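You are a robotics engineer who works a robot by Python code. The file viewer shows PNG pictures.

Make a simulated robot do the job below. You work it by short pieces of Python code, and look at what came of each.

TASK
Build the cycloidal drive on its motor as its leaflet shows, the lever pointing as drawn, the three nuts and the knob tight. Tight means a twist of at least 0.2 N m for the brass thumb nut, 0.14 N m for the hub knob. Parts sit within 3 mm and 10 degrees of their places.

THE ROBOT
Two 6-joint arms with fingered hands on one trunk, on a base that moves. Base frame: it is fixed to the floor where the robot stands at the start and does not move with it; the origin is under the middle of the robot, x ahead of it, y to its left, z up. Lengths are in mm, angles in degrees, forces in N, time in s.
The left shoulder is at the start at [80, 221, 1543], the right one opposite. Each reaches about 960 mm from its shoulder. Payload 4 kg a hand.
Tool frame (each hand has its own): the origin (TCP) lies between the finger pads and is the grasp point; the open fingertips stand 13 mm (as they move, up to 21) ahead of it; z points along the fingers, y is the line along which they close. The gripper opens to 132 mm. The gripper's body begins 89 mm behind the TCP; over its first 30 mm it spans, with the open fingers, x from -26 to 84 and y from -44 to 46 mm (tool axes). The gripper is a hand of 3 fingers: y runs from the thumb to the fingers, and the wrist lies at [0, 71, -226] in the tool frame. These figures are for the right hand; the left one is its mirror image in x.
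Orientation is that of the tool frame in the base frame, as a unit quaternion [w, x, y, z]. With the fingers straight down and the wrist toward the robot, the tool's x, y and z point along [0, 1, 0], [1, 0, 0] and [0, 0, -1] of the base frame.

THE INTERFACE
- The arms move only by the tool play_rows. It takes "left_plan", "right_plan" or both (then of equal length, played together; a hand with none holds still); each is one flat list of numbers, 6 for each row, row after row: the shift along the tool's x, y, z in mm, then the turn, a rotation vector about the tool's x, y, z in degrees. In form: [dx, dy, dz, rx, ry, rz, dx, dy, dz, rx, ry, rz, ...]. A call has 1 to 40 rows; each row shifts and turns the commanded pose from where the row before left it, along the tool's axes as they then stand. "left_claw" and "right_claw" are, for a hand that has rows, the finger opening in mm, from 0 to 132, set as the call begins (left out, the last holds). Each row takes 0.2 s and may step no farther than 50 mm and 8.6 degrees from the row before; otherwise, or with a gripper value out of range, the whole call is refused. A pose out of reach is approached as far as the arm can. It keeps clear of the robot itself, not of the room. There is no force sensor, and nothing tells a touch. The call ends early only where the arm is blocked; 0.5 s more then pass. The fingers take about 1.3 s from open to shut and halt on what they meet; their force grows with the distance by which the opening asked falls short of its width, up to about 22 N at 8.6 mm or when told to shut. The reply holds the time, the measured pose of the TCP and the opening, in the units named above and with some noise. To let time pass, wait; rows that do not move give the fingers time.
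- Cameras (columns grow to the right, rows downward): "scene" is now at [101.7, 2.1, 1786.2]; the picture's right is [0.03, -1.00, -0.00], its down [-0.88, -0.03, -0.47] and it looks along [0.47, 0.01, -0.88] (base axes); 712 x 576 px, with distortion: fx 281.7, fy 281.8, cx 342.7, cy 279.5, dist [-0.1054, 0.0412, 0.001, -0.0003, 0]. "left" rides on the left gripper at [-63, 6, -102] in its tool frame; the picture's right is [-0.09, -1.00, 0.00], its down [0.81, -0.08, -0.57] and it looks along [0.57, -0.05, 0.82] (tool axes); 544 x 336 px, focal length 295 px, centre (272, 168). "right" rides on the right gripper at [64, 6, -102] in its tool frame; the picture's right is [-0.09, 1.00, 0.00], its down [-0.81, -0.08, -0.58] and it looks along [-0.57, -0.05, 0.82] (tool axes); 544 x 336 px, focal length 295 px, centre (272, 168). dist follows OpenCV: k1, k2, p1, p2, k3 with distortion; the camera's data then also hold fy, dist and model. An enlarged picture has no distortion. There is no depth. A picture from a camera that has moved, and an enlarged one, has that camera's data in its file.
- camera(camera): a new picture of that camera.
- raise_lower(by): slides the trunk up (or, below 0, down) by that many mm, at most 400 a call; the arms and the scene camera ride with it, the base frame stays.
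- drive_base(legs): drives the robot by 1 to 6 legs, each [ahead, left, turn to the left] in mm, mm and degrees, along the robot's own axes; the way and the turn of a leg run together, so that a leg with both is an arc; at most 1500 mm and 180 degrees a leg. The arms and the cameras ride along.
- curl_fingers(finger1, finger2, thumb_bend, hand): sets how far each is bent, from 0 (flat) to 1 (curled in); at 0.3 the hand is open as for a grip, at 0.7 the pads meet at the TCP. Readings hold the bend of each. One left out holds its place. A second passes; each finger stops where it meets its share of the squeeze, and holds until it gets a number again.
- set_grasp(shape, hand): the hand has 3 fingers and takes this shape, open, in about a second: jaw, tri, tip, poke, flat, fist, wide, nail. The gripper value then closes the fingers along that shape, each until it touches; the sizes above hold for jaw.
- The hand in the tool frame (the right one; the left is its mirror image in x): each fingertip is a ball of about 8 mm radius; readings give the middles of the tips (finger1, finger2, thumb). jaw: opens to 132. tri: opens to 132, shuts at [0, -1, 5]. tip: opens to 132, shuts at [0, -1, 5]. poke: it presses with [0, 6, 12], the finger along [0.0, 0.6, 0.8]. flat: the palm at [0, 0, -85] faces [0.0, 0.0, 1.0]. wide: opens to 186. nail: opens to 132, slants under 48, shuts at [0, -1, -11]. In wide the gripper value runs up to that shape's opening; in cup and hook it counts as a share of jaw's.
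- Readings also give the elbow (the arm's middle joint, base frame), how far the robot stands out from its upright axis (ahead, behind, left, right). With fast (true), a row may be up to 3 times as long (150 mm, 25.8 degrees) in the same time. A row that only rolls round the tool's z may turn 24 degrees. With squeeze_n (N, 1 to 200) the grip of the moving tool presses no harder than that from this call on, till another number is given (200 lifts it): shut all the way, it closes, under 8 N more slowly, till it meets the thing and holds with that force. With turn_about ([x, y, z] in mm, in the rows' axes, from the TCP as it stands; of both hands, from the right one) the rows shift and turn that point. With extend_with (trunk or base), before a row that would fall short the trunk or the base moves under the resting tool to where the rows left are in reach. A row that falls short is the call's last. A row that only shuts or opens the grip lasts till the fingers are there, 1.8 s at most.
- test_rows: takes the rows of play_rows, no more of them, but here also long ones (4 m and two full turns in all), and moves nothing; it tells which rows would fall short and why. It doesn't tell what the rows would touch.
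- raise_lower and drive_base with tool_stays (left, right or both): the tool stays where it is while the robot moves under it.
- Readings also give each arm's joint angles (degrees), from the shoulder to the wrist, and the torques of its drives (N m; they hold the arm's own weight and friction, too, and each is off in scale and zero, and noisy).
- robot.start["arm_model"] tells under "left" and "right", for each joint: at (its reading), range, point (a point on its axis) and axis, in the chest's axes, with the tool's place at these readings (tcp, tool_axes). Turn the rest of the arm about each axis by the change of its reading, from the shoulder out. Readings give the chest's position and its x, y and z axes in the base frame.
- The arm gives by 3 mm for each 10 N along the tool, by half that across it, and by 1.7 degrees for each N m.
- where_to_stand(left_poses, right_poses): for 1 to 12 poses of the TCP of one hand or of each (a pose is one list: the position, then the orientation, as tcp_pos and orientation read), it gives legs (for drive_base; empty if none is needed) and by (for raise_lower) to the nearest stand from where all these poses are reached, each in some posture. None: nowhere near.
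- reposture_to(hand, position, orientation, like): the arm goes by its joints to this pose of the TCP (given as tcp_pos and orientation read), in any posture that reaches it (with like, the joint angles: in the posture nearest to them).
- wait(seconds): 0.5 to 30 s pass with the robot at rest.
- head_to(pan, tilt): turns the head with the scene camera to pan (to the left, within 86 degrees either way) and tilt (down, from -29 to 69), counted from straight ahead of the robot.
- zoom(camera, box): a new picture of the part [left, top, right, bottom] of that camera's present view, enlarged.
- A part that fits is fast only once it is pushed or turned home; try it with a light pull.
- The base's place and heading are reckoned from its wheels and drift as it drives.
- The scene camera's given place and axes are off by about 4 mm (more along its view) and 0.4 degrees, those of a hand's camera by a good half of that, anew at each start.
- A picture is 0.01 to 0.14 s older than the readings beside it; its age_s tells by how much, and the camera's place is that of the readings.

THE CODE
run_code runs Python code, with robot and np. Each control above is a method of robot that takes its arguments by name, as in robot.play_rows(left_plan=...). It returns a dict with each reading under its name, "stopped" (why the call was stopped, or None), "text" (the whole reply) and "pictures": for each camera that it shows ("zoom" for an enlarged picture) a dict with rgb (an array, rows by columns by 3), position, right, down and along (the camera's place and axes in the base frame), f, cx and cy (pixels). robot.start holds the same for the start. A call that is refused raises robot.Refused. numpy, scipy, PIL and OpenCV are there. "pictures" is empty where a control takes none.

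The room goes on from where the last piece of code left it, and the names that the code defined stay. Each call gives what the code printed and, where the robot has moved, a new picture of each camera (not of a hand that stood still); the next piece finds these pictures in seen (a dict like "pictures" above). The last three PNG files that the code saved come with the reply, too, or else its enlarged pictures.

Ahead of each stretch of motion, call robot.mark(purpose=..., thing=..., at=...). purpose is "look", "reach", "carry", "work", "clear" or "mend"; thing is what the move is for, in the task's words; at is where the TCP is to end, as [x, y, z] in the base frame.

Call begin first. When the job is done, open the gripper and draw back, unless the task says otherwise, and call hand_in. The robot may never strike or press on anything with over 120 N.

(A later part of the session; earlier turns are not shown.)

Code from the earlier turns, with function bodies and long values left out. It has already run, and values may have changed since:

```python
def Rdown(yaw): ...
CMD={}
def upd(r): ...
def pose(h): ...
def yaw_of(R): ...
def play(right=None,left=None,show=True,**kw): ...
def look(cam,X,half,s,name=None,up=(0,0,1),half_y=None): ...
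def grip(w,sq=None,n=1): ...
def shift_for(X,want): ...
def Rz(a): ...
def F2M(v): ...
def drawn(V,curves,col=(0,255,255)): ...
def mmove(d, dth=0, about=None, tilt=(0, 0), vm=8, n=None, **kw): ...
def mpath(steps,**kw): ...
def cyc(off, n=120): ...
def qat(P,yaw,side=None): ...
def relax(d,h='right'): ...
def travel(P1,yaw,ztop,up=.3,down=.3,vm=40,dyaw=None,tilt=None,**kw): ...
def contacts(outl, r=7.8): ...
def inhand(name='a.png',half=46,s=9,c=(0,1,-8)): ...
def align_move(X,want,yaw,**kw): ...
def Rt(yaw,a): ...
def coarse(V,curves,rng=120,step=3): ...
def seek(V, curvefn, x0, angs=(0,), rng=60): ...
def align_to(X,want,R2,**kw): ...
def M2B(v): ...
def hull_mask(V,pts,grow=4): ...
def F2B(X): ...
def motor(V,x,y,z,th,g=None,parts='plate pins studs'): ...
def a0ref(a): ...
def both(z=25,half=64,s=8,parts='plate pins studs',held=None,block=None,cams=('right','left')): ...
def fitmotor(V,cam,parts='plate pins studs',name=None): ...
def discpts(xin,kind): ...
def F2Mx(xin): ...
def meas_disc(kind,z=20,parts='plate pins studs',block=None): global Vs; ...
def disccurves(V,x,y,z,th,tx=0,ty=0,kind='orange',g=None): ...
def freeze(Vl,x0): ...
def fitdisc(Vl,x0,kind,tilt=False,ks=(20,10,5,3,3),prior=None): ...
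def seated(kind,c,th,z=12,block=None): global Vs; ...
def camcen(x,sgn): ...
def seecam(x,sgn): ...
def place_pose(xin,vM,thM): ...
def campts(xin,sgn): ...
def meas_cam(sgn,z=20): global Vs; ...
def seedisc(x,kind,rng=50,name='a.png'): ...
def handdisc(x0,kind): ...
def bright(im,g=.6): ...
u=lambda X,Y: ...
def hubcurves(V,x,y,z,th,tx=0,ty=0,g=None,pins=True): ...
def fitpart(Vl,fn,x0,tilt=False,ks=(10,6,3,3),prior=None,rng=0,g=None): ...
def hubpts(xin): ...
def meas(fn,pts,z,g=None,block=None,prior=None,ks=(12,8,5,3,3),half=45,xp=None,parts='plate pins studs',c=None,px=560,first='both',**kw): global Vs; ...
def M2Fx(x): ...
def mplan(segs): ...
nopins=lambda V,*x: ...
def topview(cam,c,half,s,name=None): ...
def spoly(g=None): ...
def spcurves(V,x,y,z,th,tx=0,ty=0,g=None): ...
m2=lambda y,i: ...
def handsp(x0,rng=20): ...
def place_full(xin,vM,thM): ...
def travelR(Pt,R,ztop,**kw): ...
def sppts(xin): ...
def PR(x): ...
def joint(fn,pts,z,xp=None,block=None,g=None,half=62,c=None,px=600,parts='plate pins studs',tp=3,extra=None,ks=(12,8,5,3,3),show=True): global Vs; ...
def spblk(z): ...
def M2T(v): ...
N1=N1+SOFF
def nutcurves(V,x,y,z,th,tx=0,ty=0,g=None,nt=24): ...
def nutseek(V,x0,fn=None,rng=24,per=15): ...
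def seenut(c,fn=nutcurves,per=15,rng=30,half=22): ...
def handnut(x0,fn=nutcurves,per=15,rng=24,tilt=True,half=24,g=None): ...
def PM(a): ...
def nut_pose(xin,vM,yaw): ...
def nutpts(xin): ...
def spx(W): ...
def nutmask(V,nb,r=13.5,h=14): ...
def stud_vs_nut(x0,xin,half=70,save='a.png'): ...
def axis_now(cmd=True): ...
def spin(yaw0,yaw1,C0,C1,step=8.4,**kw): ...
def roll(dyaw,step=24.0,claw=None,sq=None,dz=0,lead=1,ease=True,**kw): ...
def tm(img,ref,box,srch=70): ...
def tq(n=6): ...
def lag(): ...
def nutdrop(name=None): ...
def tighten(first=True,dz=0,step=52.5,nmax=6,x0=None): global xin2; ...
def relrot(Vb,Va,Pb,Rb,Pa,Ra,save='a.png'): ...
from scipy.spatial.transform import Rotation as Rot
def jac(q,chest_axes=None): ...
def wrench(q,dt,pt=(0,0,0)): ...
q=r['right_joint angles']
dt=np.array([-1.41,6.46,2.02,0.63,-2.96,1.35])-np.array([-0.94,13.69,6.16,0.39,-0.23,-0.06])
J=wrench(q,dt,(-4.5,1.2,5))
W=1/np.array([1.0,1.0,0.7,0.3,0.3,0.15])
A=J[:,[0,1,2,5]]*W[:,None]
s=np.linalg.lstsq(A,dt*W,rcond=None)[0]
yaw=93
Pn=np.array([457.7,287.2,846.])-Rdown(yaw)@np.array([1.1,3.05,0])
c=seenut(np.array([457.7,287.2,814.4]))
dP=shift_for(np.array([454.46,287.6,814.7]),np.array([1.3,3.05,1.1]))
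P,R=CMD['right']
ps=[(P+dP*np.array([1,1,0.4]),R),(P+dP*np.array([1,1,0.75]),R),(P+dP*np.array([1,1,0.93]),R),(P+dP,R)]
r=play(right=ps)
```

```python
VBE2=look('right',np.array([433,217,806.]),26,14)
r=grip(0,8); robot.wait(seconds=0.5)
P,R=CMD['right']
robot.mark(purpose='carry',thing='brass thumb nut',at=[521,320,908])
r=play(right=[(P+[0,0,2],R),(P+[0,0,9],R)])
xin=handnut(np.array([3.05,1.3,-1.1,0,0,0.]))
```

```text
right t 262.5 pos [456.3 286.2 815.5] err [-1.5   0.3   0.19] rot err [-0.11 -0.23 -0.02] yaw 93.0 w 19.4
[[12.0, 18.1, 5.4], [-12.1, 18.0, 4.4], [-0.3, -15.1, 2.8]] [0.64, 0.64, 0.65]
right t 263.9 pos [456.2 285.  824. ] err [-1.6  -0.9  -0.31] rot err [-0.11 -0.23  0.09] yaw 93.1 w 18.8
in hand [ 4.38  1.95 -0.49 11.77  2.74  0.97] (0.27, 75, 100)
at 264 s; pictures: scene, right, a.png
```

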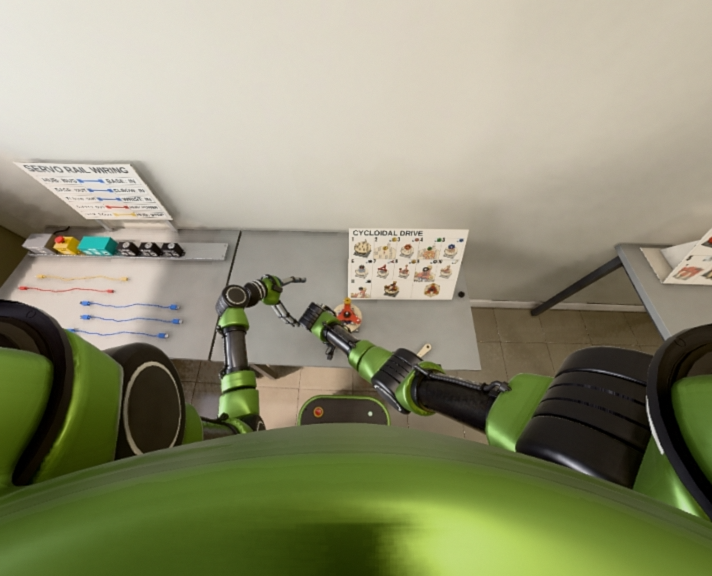

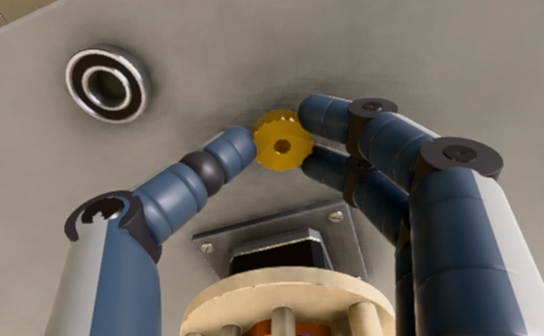

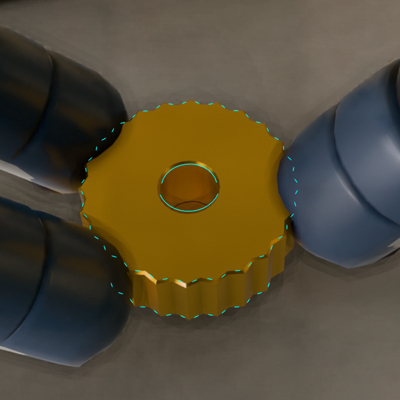

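```python
AX=np.array([xin[1]-1.6,xin[0]-1.5,0.]); print(AX)
for y in (217,54,44,64,-109): print(y,qat(np.array([520.6,319.6,902])-Rdown(y)@AX,y))
Pn=np.array([520.6+1.4,319.6+0.0,916.0])-Rdown(216)@AX
r=travel(Pn,216,928,dyaw=123)
xin=handnut(xin)
res=stud_vs_nut(np.array([554.3,284.8,887,-103,0,0]),xin)
Vl=look('left',np.array([521,323.5,903]),28,16,'b.png')
```

```text
[0.35 2.88 0.  ]
217 (163, array([ -40.,    1.,   81.,  -18.,  -45., -152.]), np.float64(0.0))
54 (0, array([ -36.,   25.,   48.,   -0., -113.,   -0.]), np.float64(0.0))
44 (-10, array([ -35.,   25.,   48.,    6., -113.,    9.]), np.float64(0.0))
64 (10, array([ -38.,   25.,   48.,   -6., -113.,   -9.]), np.float64(0.0))
-109 (-163, array([-33.,   1.,  81.,  18., -45., 151.]), np.float64(0.0))
tilt up to 2.7
rows 21 dyaw 123
right t 268.7 pos [522.  321.7 916.3] err [-2.13  0.12  0.3 ] rot err [ 0.05 -0.15  0.25] yaw -143.7 w 18.7
[[12.1, 17.2, 5.4], [-11.6, 17.4, 5.4], [0.6, -17.1, 4.4]]
in hand [ 4.02  1.93 -0.84 25.72  1.09  1.73] (0.47, 88, 102)
(0.27, 71, 234)
spider [ 554.52  285.28  886.11 -102.89   -0.93    0.07] stud-nut [-0.84 -0.13] nut top over spider 27.990799019423207
at 269 s; pictures: scene, right, a.png, b.png
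```

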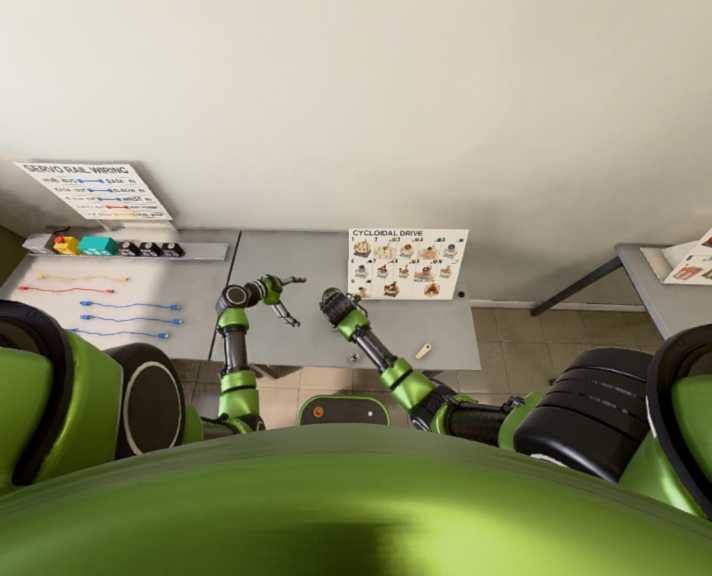

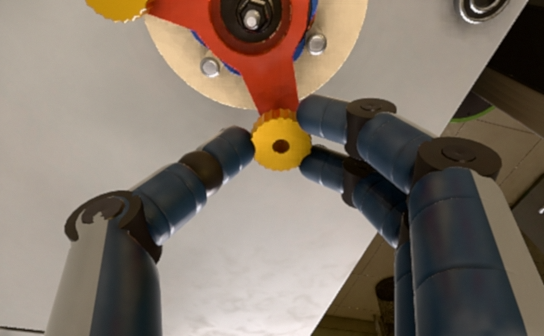

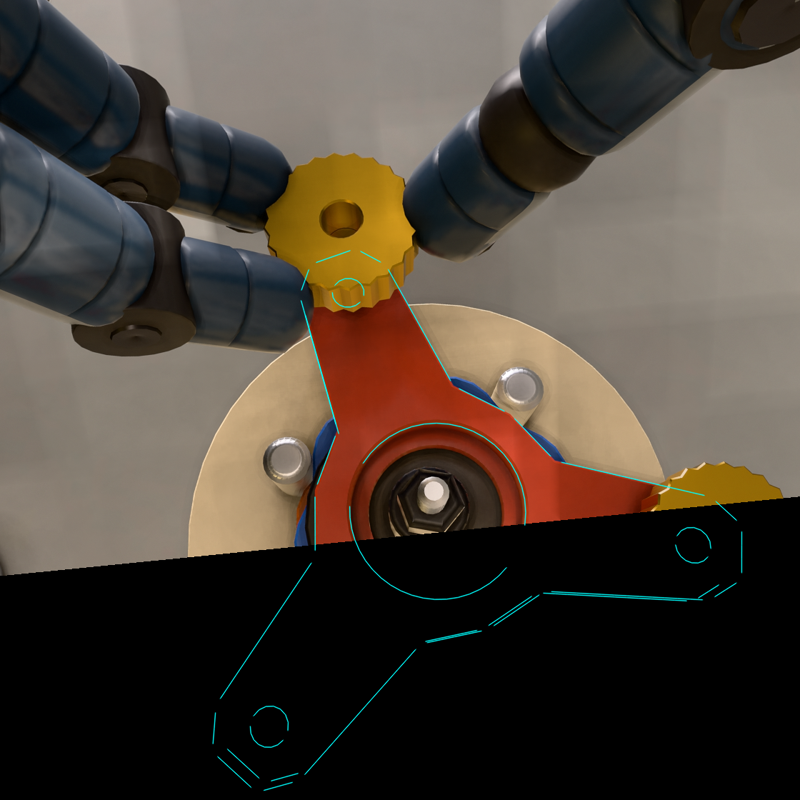

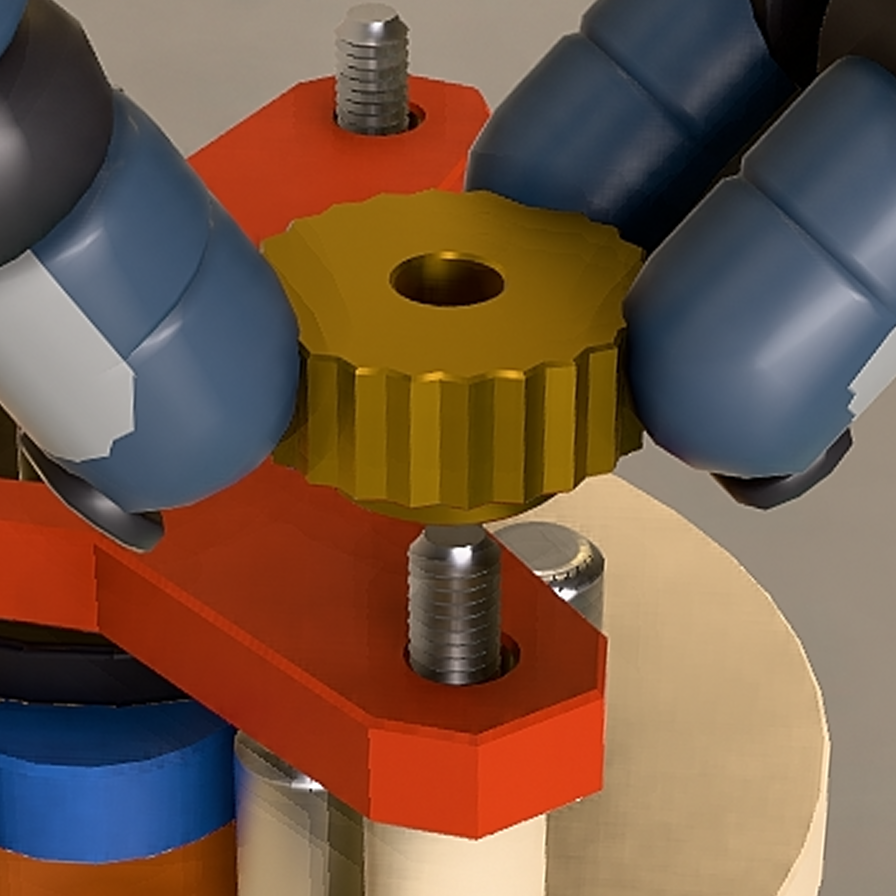

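```python
P,R=CMD['right']; d=np.array([-0.4,-0.1,0])
r=play(right=[(P+d+[0,0,-3.5],R),(P+d+[0,0,-6],R),(P+d+[0,0,-8.5],R),(P+d+[0,0,-11],R),(P+d+[0,0,-12.0],R)])
xin=handnut(xin)
res=stud_vs_nut(res[0],xin)
Vl=look('left',np.array([521,323.5,903]),28,16,'b.png')
print(axis_now(),axis_now(False))
```

```text
right t 269.9 pos [522.6 322.1 905.3] err [-1.13  0.62  1.3 ] rot err [-0.05 -0.1   0.1 ] yaw -143.9 w 18.5
in hand [ 3.8   2.12 -0.62 25.82  1.18  1.48] (0.27, 93, 103)
(0.13, 69, 227)
spider [ 554.42  285.47  887.75 -102.9    -0.99    0.07] stud-nut [-0.61  0.42] nut top over spider 17.6019680252399
[521.6 319.5 904. ] [520.48 320.12 905.3 ]
at 270 s; pictures: scene, right, a.png, b.png
```

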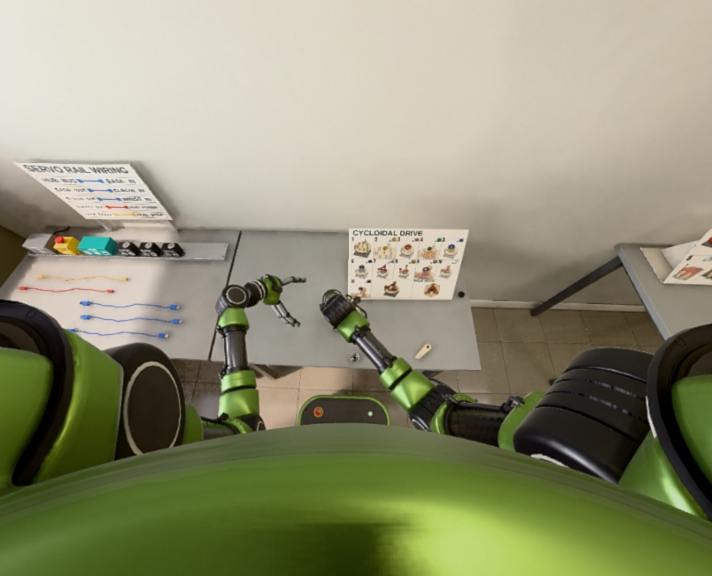

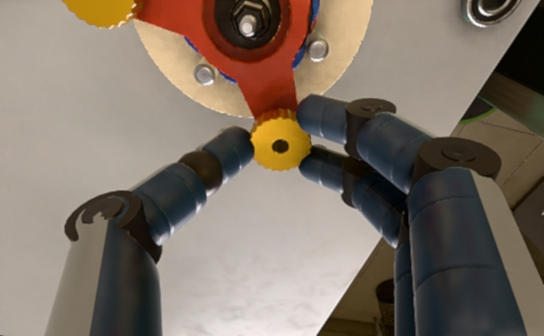

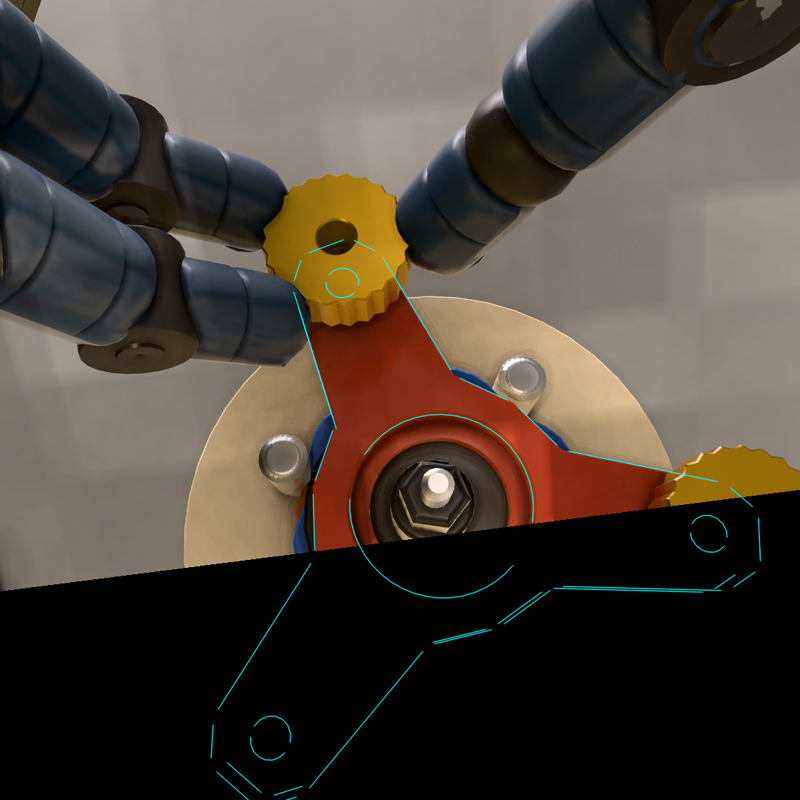

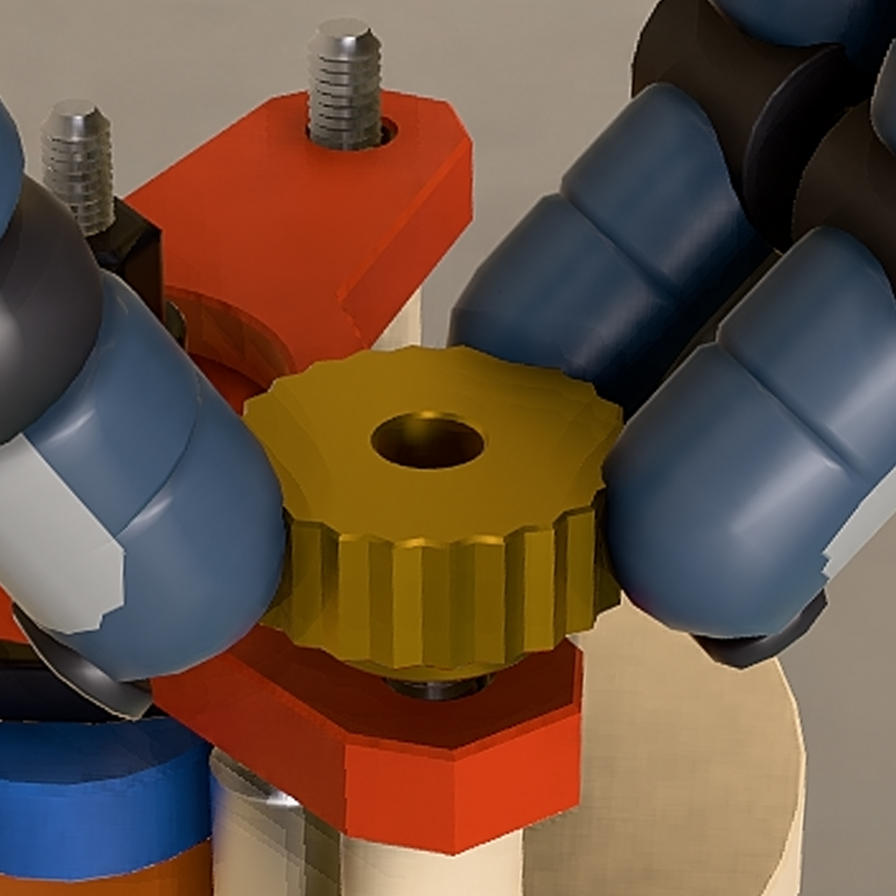

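```python
def roll(dyaw,step=24.0,claw=None,sq=None,dz=0,d=(0,0),lead=1,ease=True,**kw):
    n=int(np.ceil(abs(dyaw)/step-1e-6))
    w=np.r_[0.5,np.ones(n-1),0.5] if (ease and n>=4) else np.ones(n)
    w=w/w.sum()
    P,R=CMD['right']; dv=np.array([d[0],d[1],dz],float)
    rows=[0,0,0,0,0,0]*lead
    if np.any(dv):
        a=min(6.0,abs(dyaw)*w[0])*np.sign(dyaw)
        rows+=list(R.T@dv)+[0,0,-a]; rest=dyaw-a
        n=int(np.ceil(abs(rest)/step-1e-6)); w=np.r_[np.ones(n),0.5] if ease else np.ones(n); w=w/w.sum()
    else: rest=dyaw
    for f in w: rows+=[0,0,0,0,0,-rest*f]
    k=dict(right_plan=[float(v) for v in rows],turn_about=[float(v) for v in AX],**kw)
    if claw is not None: k['right_claw']=claw
    if sq is not None: k['squeeze_n']=sq
    C=P+R@AX+dv; R2=Rz(dyaw)@R
    r=robot.play_rows(**k)
    upd(r); CMD['right']=(C-R2@AX,R2)
    P1,R1=pose('right')
    print('t',r['t'],'stopped',r['stopped'],'axis',axis_now(False),'cmd',axis_now(),'yaw',round(yaw_of(R1),2),'lag',round(lag(),2),'w',r['right_width'],'tq',r['right_joint torques'][-1],'left',r["right joints allow a turn about the tool's z of"])
    return r
REF=Vl['rgb'].copy(); NC=np.array([521,323.5,903]); BOXA=(360,400,495,480); BOXB=(430,735,600,870)
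def nutdrop(name=None):
    V=look('left',NC,28,16,name)
    a,qa=tm(V['rgb'],REF,BOXA,120); b,qb=tm(V['rgb'],REF,BOXB,60)
    d=a-b; print('nut drop mm',round(d[1]/14,2),'side',round(d[0]/16,2),round(qa,2),round(qb,2)); return d[1]/14
robot.mark(purpose='work',thing='brass thumb nut',at=[521,320,903])
r=roll(-328,step=16,lead=0,dz=-0.9,d=(-0.6,-0.1))
nutdrop('b.png'); xin2=handnut(xin)
```

```text
t 275.1 stopped None axis [520.43 320.7  903.89] cmd [521.  319.4 903.1] yaw -112.37 lag -0.37 w 18.5 tq 0.17 left [0.0, -340.0]
nut drop mm 0.94 side 0.01 0.93 0.99
in hand [ 3.31  2.99  0.11 32.    2.01 -0.86] (0.44, 82, 100)
at 275 s; pictures: scene, right, b.png, a.png
```

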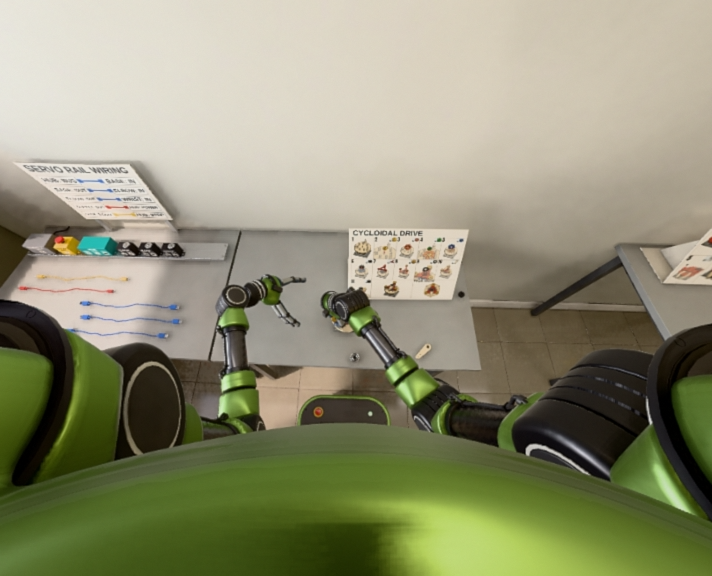

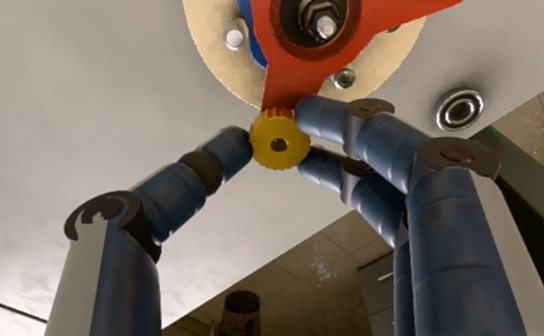

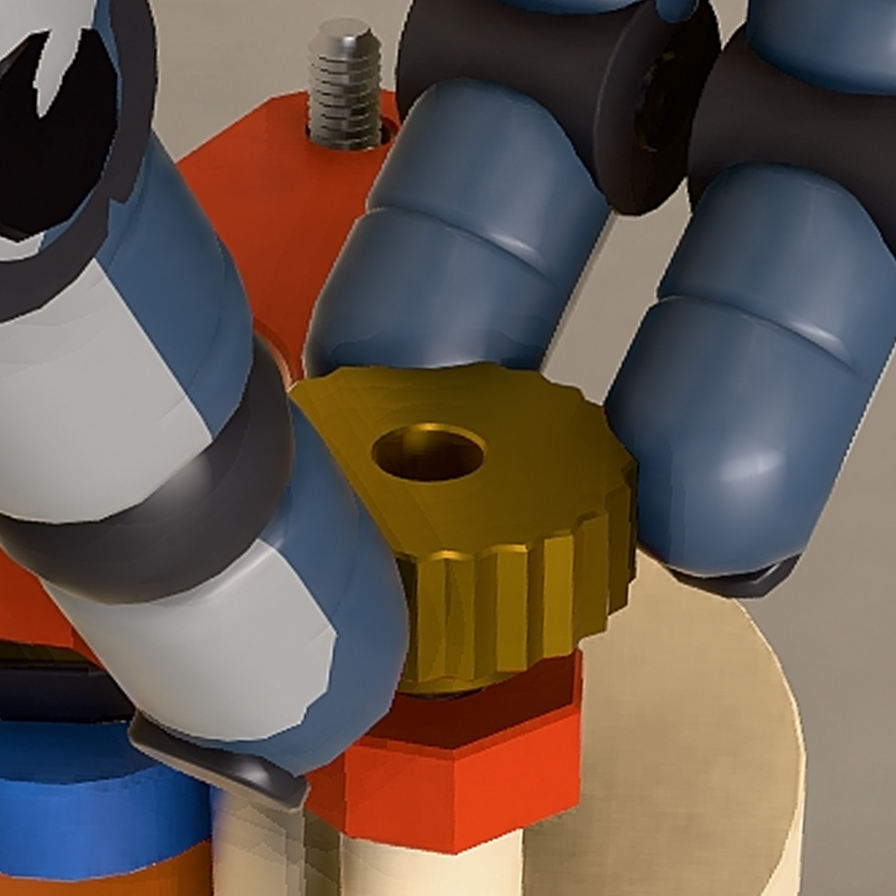

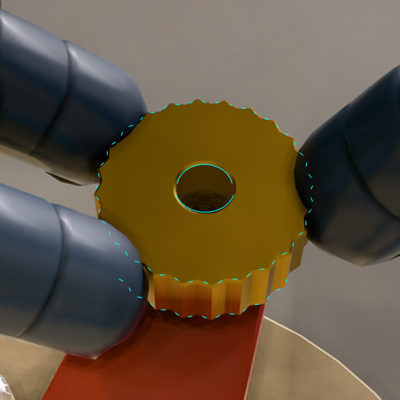

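```python
AX=np.array([0.0,1.9,0]); Cw=np.array([521.0,319.4])
d=Cw-axis_now()[:2]
for k,dz in enumerate((-0.5,-0.5,-0.2)):
    r=roll(332,claw=29,sq=200,dz=dz,d=d); d=(0,0)
    r=roll(-332,step=18,claw=0,sq=10); dr=nutdrop('b.png')
    if dr<0.94+0.92*(k+1)-0.35 or r['stopped']: break
xin2=handnut(xin2)
```

```text
t 279.8 stopped None axis [520.24 319.19 903.2 ] cmd [521.  319.4 902.6] yaw -140.31 lag -0.31 w 29.1 tq -0.17 left [340.0, -10.0]
t 285.2 stopped None axis [520.28 319.74 904.11] cmd [521.  319.4 902.6] yaw -112.15 lag -0.15 w 17.2 tq 0.08 left [10.0, -340.0]
nut drop mm 1.83 side 0.01 0.93 0.98
t 290.2 stopped None axis [519.54 320.48 903.19] cmd [521.  319.4 902.1] yaw -140.06 lag -0.06 w 30.4 tq -0.18 left [340.0, -10.0]
t 295.4 stopped None axis [518.98 320.24 901.7 ] cmd [521.  319.4 902.1] yaw -112.15 lag -0.15 w 19.7 tq 0.26 left [10.0, -340.0]
nut drop mm 2.75 side 0.0 0.92 0.98
t 300.1 stopped None axis [519.54 318.48 903.2 ] cmd [521.  319.4 901.9] yaw -140.05 lag -0.05 w 30.1 tq -0.16 left [340.0, -10.0]
t 305.6 stopped None axis [519.48 318.64 902.71] cmd [521.  319.4 901.9] yaw -112.15 lag -0.15 w 16.8 tq 0.18 left [10.0, -340.0]
nut drop mm 3.65 side 0.0 0.9 0.98
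in hand [ 1.55  2.85 -0.87 36.82  1.61 -1.26] (0.42, 79, 93)
at 306 s; pictures: scene, b.png, a.png
```

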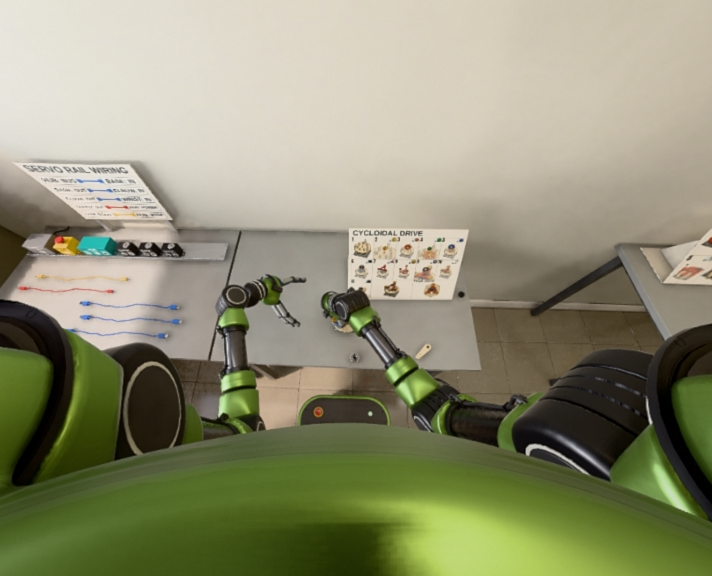

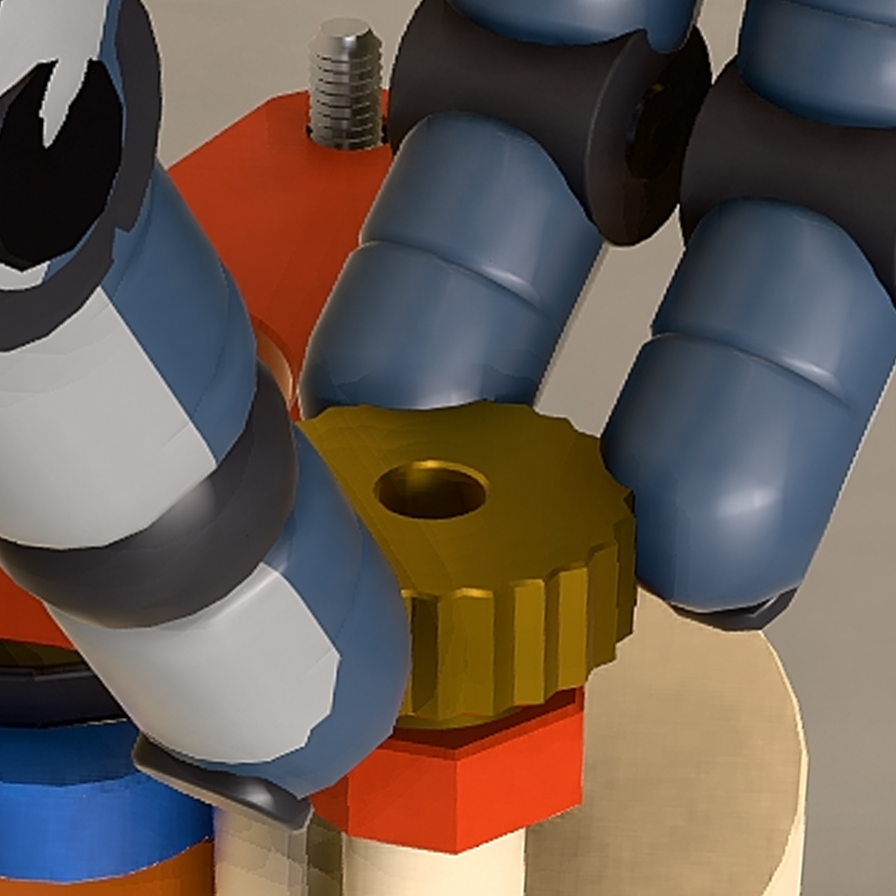

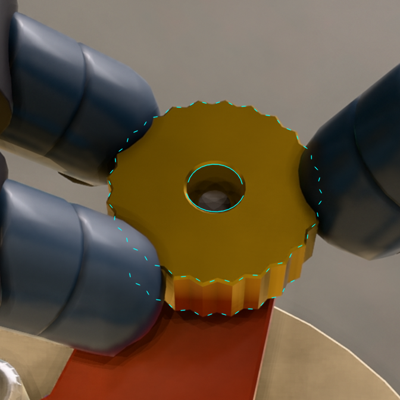

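```python
r=roll(240,claw=29,sq=200)
xin2=handnut(np.r_[2.8,1.8,-1.2,xin2[3:4],0,0])
def absph(): return (xin2[3]+yaw_of(pose('right')[1]))%15
def dmod(a): return (a+7.5)%15-7.5
prev=xin2[3]
r=roll(-82.5,step=14,claw=0,sq=200,ease=False); xin2=handnut(xin2); print('slip',round(dmod(xin2[3]-prev),1)); prev=xin2[3]
for i in range(5):
    r=roll(-22.5,step=12,lead=0,ease=False); xin2=handnut(xin2); s=dmod(xin2[3]-prev); prev=xin2[3]
    print('slip',round(s,1),'abs',round(absph(),1),r['right_joint torques'])
    if abs(s)>2.2 or lag()>0.2: break
```

```text
t 309.4 stopped None axis [521.33 318.9  902.1 ] cmd [521.  319.4 901.9] yaw 128.07 lag 0.07 w 28.3 tq -0.17 left [250.0, -100.0]
in hand [ 4.62  0.89 -0.99 51.04  0.95 -1.69] (0.45, 111, 143)
t 312.1 stopped None axis [518.63 321.36 903.2 ] cmd [521.  319.4 901.9] yaw 45.59 lag 0.09 w 17.9 tq 0.23 left [160.0, -180.0]
in hand [ 4.45  0.99 -1.62 64.31 -0.14  1.52] (0.36, 71, 96)
slip -1.7
t 313.0 stopped None axis [517.45 320.84 902.11] cmd [521.  319.4 901.9] yaw 22.84 lag -0.16 w 17.9 tq 0.25 left [140.0, -200.0]
in hand [ 4.36  1.13 -1.39 65.36 -0.62  0.53] (0.55, 75, 95)
slip 1.1 abs 13.2 [-0.11, 13.82, 0.33, 4.67, -0.01, -1.64, 0.25]
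t 314.0 stopped None axis [520.1  320.93 901.7 ] cmd [521.  319.4 901.9] yaw 0.81 lag 0.31 w 17.9 tq 0.32 left [120.0, -230.0]
in hand [ 4.29  1.4  -1.31 67.17 -0.78 -0.34] (0.47, 90, 93)
slip 1.8 abs 8.0 [0.17, 12.28, 0.27, 5.41, 0.35, -1.38, 0.32]
at 314 s; pictures: scene, right, a.png
```

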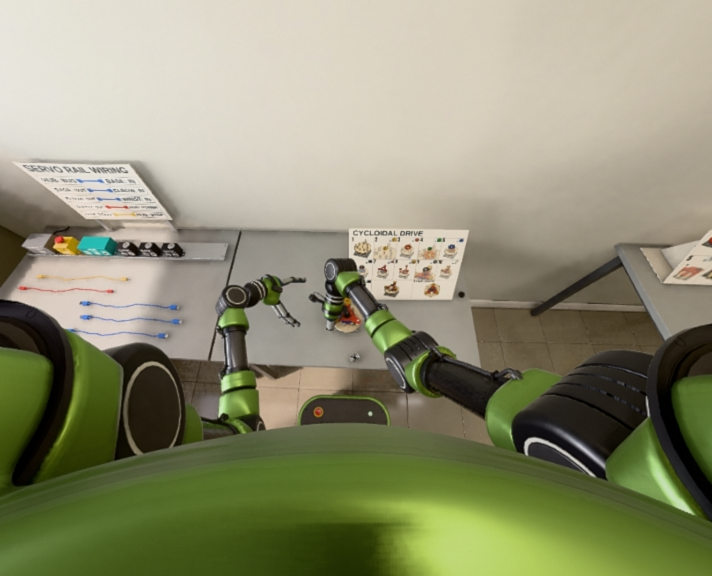

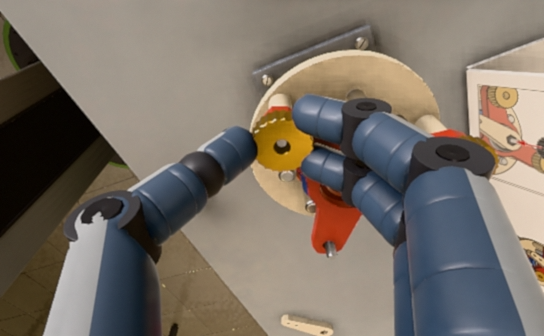

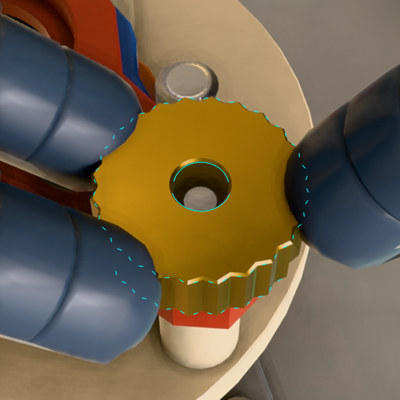

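```python
def finish(nmax=8,step=9.0,need=3,hn=None):
    global xin2
    hn=hn or handnut
    a0=absph(); still=0; tot=0
    for i in range(nmax):
        r=roll(-step,step=5,lead=0,ease=False); xin2=hn(xin2); a=absph(); turned=(a0-a+2.5)%15-2.5; a0=a; tot+=turned
        print('   nut turned',round(turned,1),'total',round(tot,1),'lag',round(lag(),2),r['right_joint torques'])
        still=still+1 if turned<3 else 0
        if still>=need or abs(xin2[1]-1.6)>4.0: break
    return r
r=finish(need=2)
```

```text
t 314.8 stopped None axis [520.38 320.93 901.8 ] cmd [521.  319.4 901.9] yaw -8.28 lag 0.22 w 17.8 tq 0.39 left [110.0, -230.0]
in hand [ 4.12  1.56 -1.38 67.85 -0.49 -0.28] (0.48, 85, 92)
   nut turned 8.4 total 8.4 lag 0.22 [0.9, 13.24, 0.28, 5.66, 0.07, -1.12, 0.39]
t 315.8 stopped None axis [520.51 320.84 901.9 ] cmd [521.  319.4 901.9] yaw -17.25 lag 0.25 w 17.5 tq 0.43 left [100.0, -240.0]
in hand [ 4.06  1.68 -1.48 68.83 -0.51 -0.53] (0.5, 84, 92)
   nut turned 8.0 total 16.4 lag 0.25 [0.02, 12.34, 0.34, 6.6, 0.27, -1.1, 0.43]
t 316.7 stopped None axis [520.2  321.96 902.71] cmd [521.  319.4 901.9] yaw -26.4 lag 0.1 w 17.2 tq 0.56 left [90.0, -250.0]
in hand [ 4.    0.64 -1.46 77.98 -0.57  0.01] (0.51, 81, 90)
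   nut turned -0.0 total 16.4 lag 0.1 [-0.31, 10.37, 0.35, 5.33, 0.29, -1.44, 0.56]
t 317.7 stopped None axis [521.55 322.2  902.8 ] cmd [521.  319.4 901.9] yaw -35.23 lag 0.27 w 17.2 tq 0.8 left [80.0, -260.0]
in hand [ 3.82  0.4  -1.67 81.42 -0.42 -0.4 ] (0.49, 78, 86)
   nut turned 5.4 total 21.8 lag 0.27 [0.38, 9.27, 0.22, 4.85, 0.25, -1.73, 0.8]
t 318.6 stopped None axis [521.86 322.08 902.8 ] cmd [521.  319.4 901.9] yaw -44.1 lag 0.4 w 17.2 tq 0.99 left [70.0, -270.0]
in hand [ 3.82  0.38 -1.63 83.06 -0.5  -0.4 ] (0.49, 82, 87)
   nut turned 7.2 total 29.0 lag 0.4 [-0.5, 6.83, 0.34, 4.98, 0.66, -2.03, 0.99]
t 319.5 stopped None axis [521.85 321.18 902.2 ] cmd [521.  319.4 901.9] yaw -52.91 lag 0.59 w 17.2 tq 1.04 left [60.0, -280.0]
in hand [ 4.08  0.08 -1.56 84.34  1.13  1.17] (0.53, 72, 88)
   nut turned 7.5 total 36.6 lag 0.59 [-1.84, 6.25, 0.28, 5.0, 1.1, -2.02, 1.04]
t 320.5 stopped None axis [522.69 322.82 901.61] cmd [521.  319.4 901.9] yaw -62.23 lag 0.27 w 17.2 tq 0.99 left [50.0, -290.0]
in hand [ 3.8  -0.03 -1.71 86.61 -0.73 -0.34] (0.38, 79, 89)
   nut turned 7.0 total 43.6 lag 0.27 [-1.29, 7.19, 0.32, 5.27, 1.07, -1.66, 0.99]
t 321.4 stopped None axis [522.82 321.3  901.59] cmd [521.  319.4 901.9] yaw -71.0 lag 0.5 w 17.6 tq 1.19 left [50.0, -300.0]
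in hand [ 3.82 -0.39 -1.67 91.45 -0.31 -0.72] (0.37, 79, 83)
   nut turned 3.9 total 47.5 lag 0.5 [-2.43, 5.28, 0.34, 5.46, 1.19, -1.88, 1.19]
at 321 s; pictures: scene, right, a.png
```

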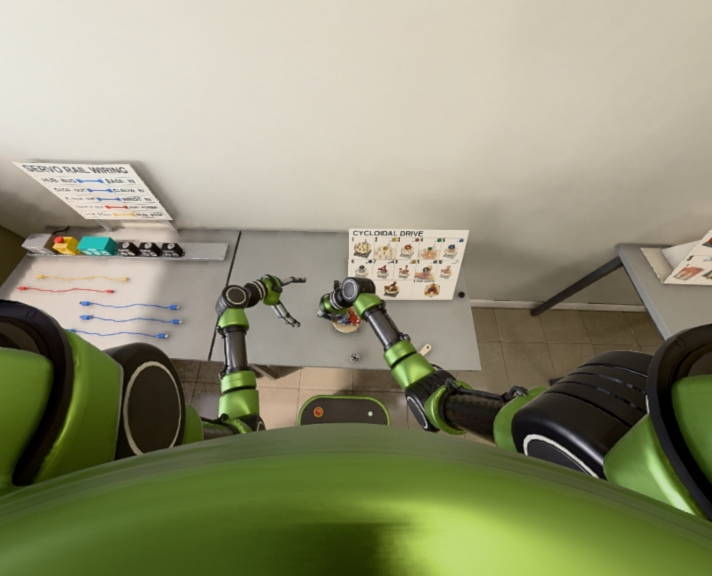

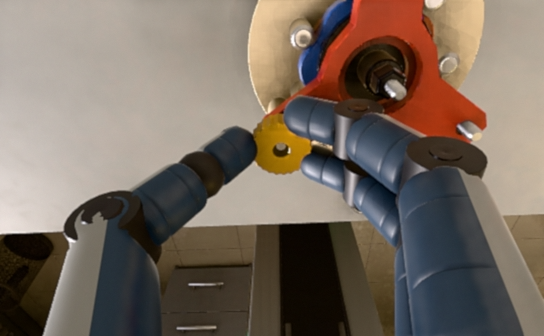

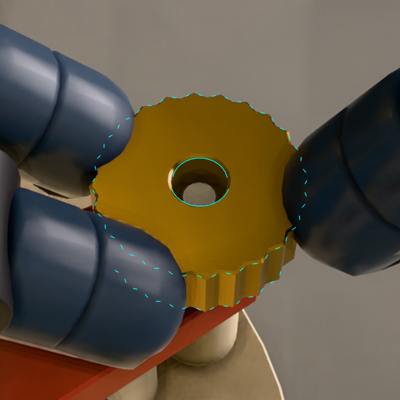

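```python
r=finish(nmax=4,need=2)
```

```text
t 322.3 stopped None axis [522.92 320.73 901.7 ] cmd [521.  319.4 901.9] yaw -80.24 lag 0.26 w 17.6 tq 1.14 left [40.0, -310.0]
in hand [ 3.69 -0.36 -1.53 91.15  0.37 -0.97] (0.38, 65, 81)
   nut turned 9.5 total 9.5 lag 0.26 [-3.02, 4.75, 0.35, 5.78, 1.38, -1.83, 1.14]
t 323.3 stopped None axis [524.13 321.6  902.39] cmd [521.  319.4 901.9] yaw -89.2 lag 0.3 w 17.6 tq 1.22 left [30.0, -320.0]
in hand [ 3.8  -0.37 -1.33 91.95  1.3  -1.07] (0.52, 64, 84)
   nut turned 8.2 total 17.7 lag 0.3 [-3.81, 4.84, 0.4, 5.88, 1.8, -1.56, 1.22]
t 324.3 stopped None axis [524.23 321.22 902.4 ] cmd [521.  319.4 901.9] yaw -98.02 lag 0.48 w 17.9 tq 1.24 left [20.0, -320.0]
in hand [ 3.8  -0.35 -1.26 92.77  1.46 -0.9 ] (0.51, 64, 84)
   nut turned 8.0 total 25.7 lag 0.48 [-4.36, 4.3, 0.41, 5.8, 1.85, -1.49, 1.24]
t 325.1 stopped None axis [523.74 320.99 901.69] cmd [521.  319.4 901.9] yaw -107.25 lag 0.25 w 17.7 tq 1.39 left [10.0, -330.0]
in hand [  3.57  -2.07  -1.44 101.7    0.59  -1.69] (0.42, 66, 82)
   nut turned 0.3 total 26.0 lag 0.25 [-6.46, 5.15, 0.36, 6.32, 2.87, -1.31, 1.39]
at 325 s; pictures: scene, right, a.png
```

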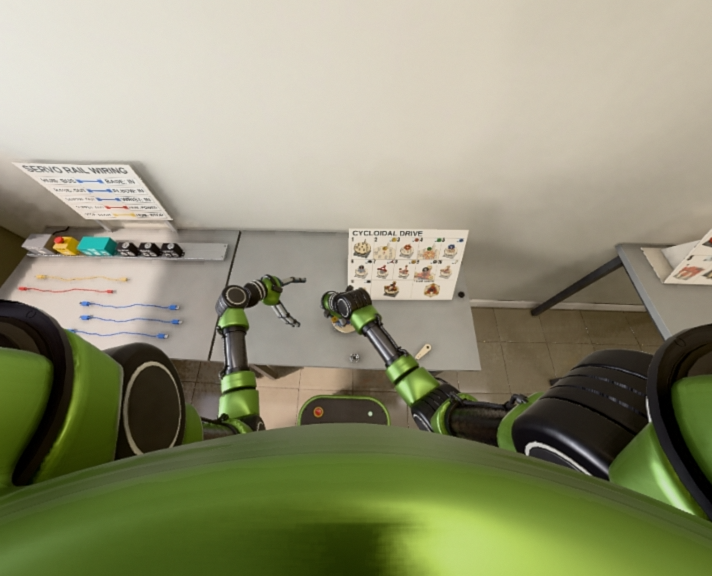

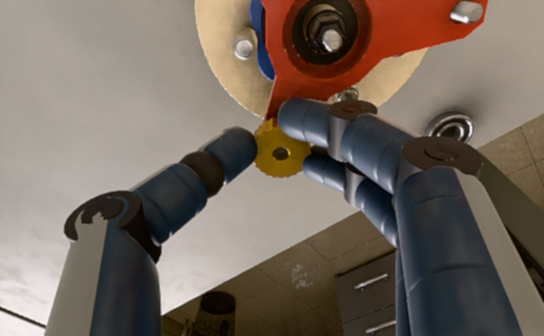

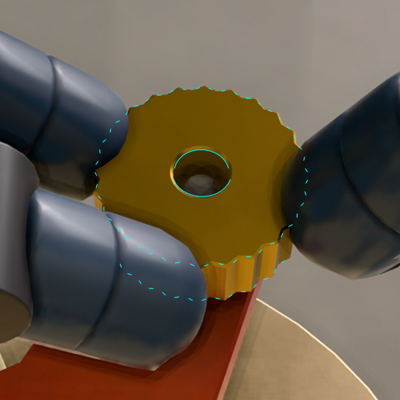

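```python
LOG=[]
def rec(tag,r):
    LOG.append(dict(tag=tag,q=np.array(r['right_joint angles']),tau=np.array(r['right_joint torques']),lag=lag(),xin=xin2.copy(),ph=absph(),yaw=yaw_of(pose('right')[1]),tips=r['right_fingertips']))
    print('  ',tag,'tau',LOG[-1]['tau'],'lag',round(lag(),2),'ph',round(absph(),1))
def twist(a,b):
    """twist about the tool axis from the change of the three wrist torques, side forces taken out"""
    out,tcp,Rt_=jac(a['q']); A=np.array([Rt_.T@o[0] for o in out[3:]]); dt=(a['tau']-b['tau'])[4:]
    Mw=np.linalg.solve(A,dt); w=Rt_.T@(out[4][1]-tcp)
    Fx=Mw[1]/(-w[2]/1000+0.005)
    return round(Mw[2]-Fx*w[1]/1000,3),round(Fx,1),np.round(Mw,2)
rec('stall',r)
r=roll(62,claw=29,sq=200); xin2=handnut(np.r_[3,1.6,-1.3,xin2[3]-62+60,0,0]); rec('back',r)
r=roll(-5,step=5,lead=0,ease=False); xin2=handnut(xin2+[0,0,0,5,0,0]); rec('open',r)
r=grip(0,200); xin2=handnut(xin2); rec('shut',r)
for i in range(3):
    r=roll(-6,step=3,lead=0,ease=False); xin2=handnut(xin2); rec('load',r); print('   twist',twist(LOG[-1],LOG[2]))
```

```text
stall tau [-6.46  5.15  0.36  6.32  2.87 -1.31  1.39] lag 0.25 ph 9.5
t 327.2 stopped None axis [520.43 318.44 903.1 ] cmd [521.  319.4 901.9] yaw -45.59 lag -0.09 w 26.3 tq -0.11 left [70.0, -270.0]
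in hand [  2.37   3.69  -1.44 108.6    0.63   0.66] (1.08, 27, 131)
   back tau [-1.2  11.32  0.33  5.92  0.85 -0.39 -0.11] lag -0.09 ph 3.0
t 328.0 stopped None axis [520.11 319.54 903.  ] cmd [521.  319.4 901.9] yaw -50.38 lag 0.12 w 25.8 tq 0.16 left [70.0, -280.0]
in hand [  2.4    3.61  -1.84 119.57   1.81   0.47] (0.56, 106, 124)
   open tau [-2.21  9.71  0.18  6.13  1.34 -0.54  0.16] lag 0.12 ph 9.2
right t 328.8 pos [517.7 320.2 903. ] err [-2.09 -0.67  1.1 ] rot err [-0.15  0.07 -0.09] yaw -50.6 w 19.8
[[12.4, 18.2, 4.4], [-11.9, 14.5, 5.0], [-0.6, -19.2, 3.5]] [0.63, 0.66, 0.63]
in hand [  2.72   4.64  -1.87 120.04  -0.38  -0.33] (0.54, 99, 112)
   shut tau [-0.83 11.41  0.35  6.08  0.61  0.01 -0.11] lag -0.09 ph 9.4
t 329.8 stopped None axis [518.06 318.12 901.51] cmd [521.  319.4 901.9] yaw -56.17 lag 0.33 w 20.1 tq -0.26 left [60.0, -280.0]
in hand [  3.33   5.68  -0.88 125.75  -0.2   -0.88] (0.32, 81, 97)
   load tau [ 1.31 12.71  0.49  8.11 -0.24  0.84 -0.26] lag 0.33 ph 9.6
   twist (np.float64(0.194), np.float64(6.0), array([-1.44,  1.39,  0.62]))
t 330.9 stopped None axis [517.59 318.32 901.7 ] cmd [521.  319.4 901.9] yaw -62.23 lag 0.27 w 19.2 tq -0.39 left [50.0, -290.0]
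in hand [  3.4    6.07  -1.05 131.5   -0.32  -0.93] (0.38, 97, 104)
   load tau [ 1.36 13.7   0.34  8.02 -0.56  0.88 -0.39] lag 0.27 ph 9.3
   twist (np.float64(0.151), np.float64(7.1), array([-1.59,  1.63,  0.65]))
t 331.8 stopped None axis [519.42 318.94 903.21] cmd [521.  319.4 901.9] yaw -67.85 lag 0.65 w 19.7 tq -0.34 left [50.0, -290.0]
in hand [  3.44   5.28  -0.94 137.16  -0.39  -0.34] (0.5, 93, 99)
   load tau [ 1.16 11.73  0.33  7.87 -0.56  0.93 -0.34] lag 0.65 ph 9.3
   twist (np.float64(0.279), np.float64(7.6), array([-1.44,  1.75,  0.82]))
at 332 s; pictures: scene, right, a.png
```

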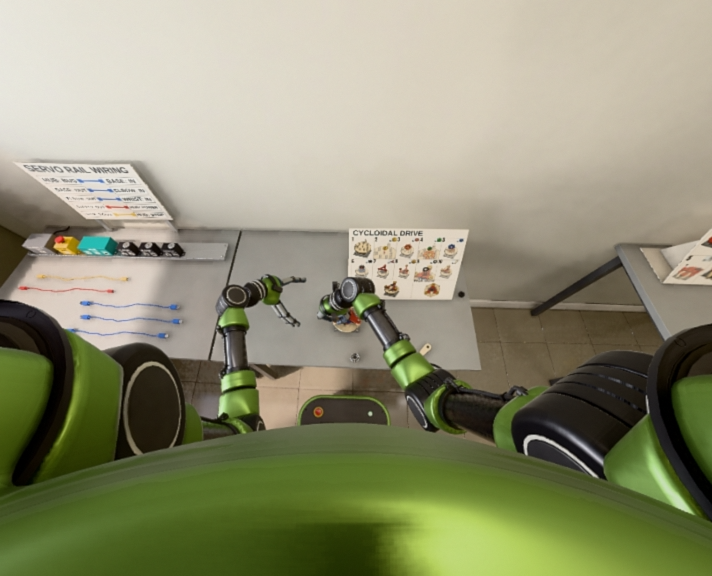

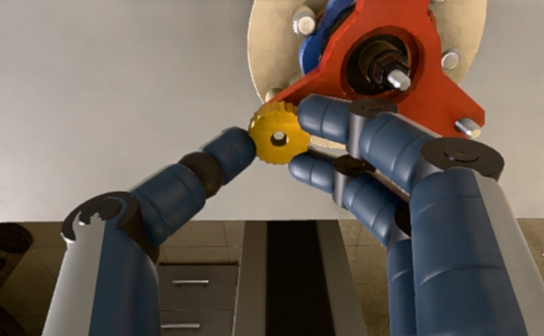

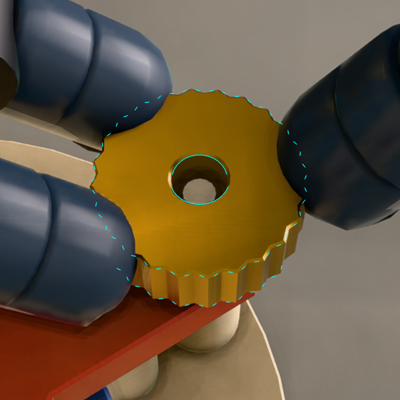

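```python
print('stall twist vs open',twist(LOG[0],LOG[2]))
for i in range(3):
    r=roll(-6,step=3,lead=0,ease=False); xin2=handnut(xin2); rec('load',r); print('   twist',twist(LOG[-1],LOG[2]),r['right_fingertips'])
```

```text
stall twist vs open (np.float64(0.695), np.float64(-7.4), array([-0.17, -1.71,  0.17]))
t 332.5 stopped None axis [519.23 319.38 902.  ] cmd [521.  319.4 901.9] yaw -73.79 lag 0.71 w 19.8 tq -0.26 left [40.0, -300.0]
in hand [  3.5    4.55  -1.07 142.85   1.68  -0.77] (0.52, 77, 93)
   load tau [ 1.43 11.57  0.34  8.1  -0.28  0.9  -0.26] lag 0.71 ph 9.1
   twist (np.float64(0.361), np.float64(7.4), array([-1.04,  1.71,  0.88])) [[11.7, 16.5, 3.1], [-12.5, 13.6, 3.8], [0.1, -16.2, 2.7]]
t 333.4 stopped None axis [519.44 320.93 901.7 ] cmd [521.  319.4 901.9] yaw -79.67 lag 0.83 w 20.2 tq -0.13 left [40.0, -310.0]
in hand [  3.68   3.93  -1.52 148.07   1.56   0.3 ] (0.53, 76, 94)
   load tau [ 1.71 10.2   0.17  7.62 -0.66  0.75 -0.13] lag 0.83 ph 8.4
   twist (np.float64(0.561), np.float64(7.7), array([-1.4 ,  1.77,  1.1 ])) [[11.7, 16.5, 3.1], [-12.1, 13.9, 4.6], [0.1, -16.2, 2.7]]
t 334.2 stopped None axis [519.55 321.11 902.  ] cmd [521.  319.4 901.9] yaw -85.53 lag 0.97 w 20.3 tq 0.05 left [30.0, -310.0]
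in hand [  3.71   3.88  -1.69 151.15   1.82  -0.14] (0.49, 80, 94)
   load tau [ 1.    8.36  0.39  7.04 -0.69  0.33  0.05] lag 0.97 ph 5.6
   twist (np.float64(0.691), np.float64(6.8), array([-1.56,  1.57,  1.17])) [[11.7, 16.5, 3.1], [-12.1, 13.9, 4.6], [0.1, -16.2, 2.7]]
at 334 s; pictures: scene, right, a.png
```

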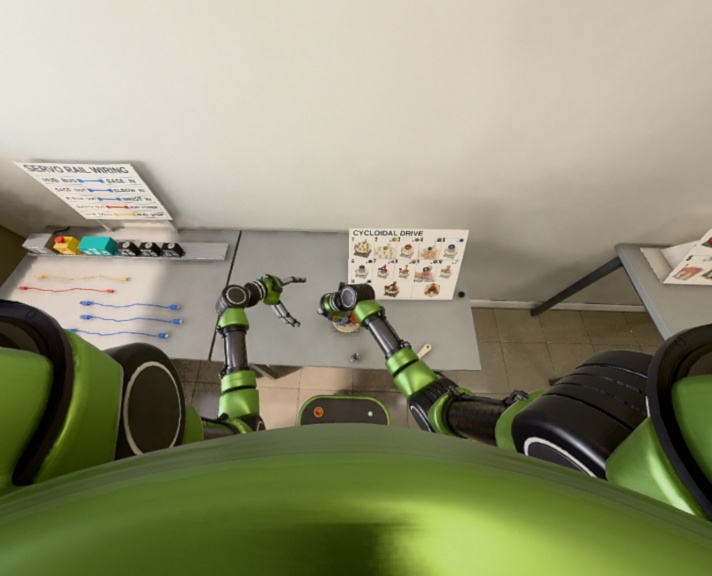

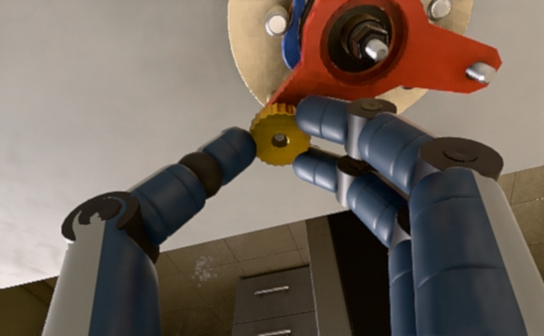

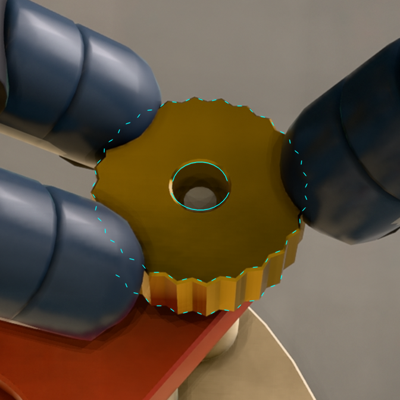

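```python
robot.mark(purpose='clear',thing='brass thumb nut',at=[521,320,903])
r=grip(38,200); xin2=handnut(np.r_[3,2.5,-1.5,xin2[3],0,0]); rec('free',r); print('twist',twist(LOG[-2],LOG[-1]))
V=look('left',np.array([555,290,890]),66,8,'b.png',half_y=42)
S=look('scene',np.array([870,-100,810]),130,3.5,'c.png')
```

```text
right t 335.4 pos [519.5 320.2 902.4] err [-1.38 -1.1   0.5 ] rot err [ 0.01 -0.23 -0.06] yaw -86.6 w 37.9
[[12.2, 26.3, 5.0], [-12.4, 26.1, 6.0], [0.5, -29.3, 4.3]] [0.59, 0.59, 0.59]
in hand [  1.97   3.67  -1.82 152.8    1.81  -0.15] (0.53, 121, 154)
   free tau [-0.92  9.1   0.36  6.99  0.24  0.25 -0.11] lag -0.06 ph 6.2
twist (np.float64(0.437), np.float64(1.9), array([-0.99,  0.43,  0.57]))
at 335 s; pictures: scene, right, a.png, b.png, c.png
```

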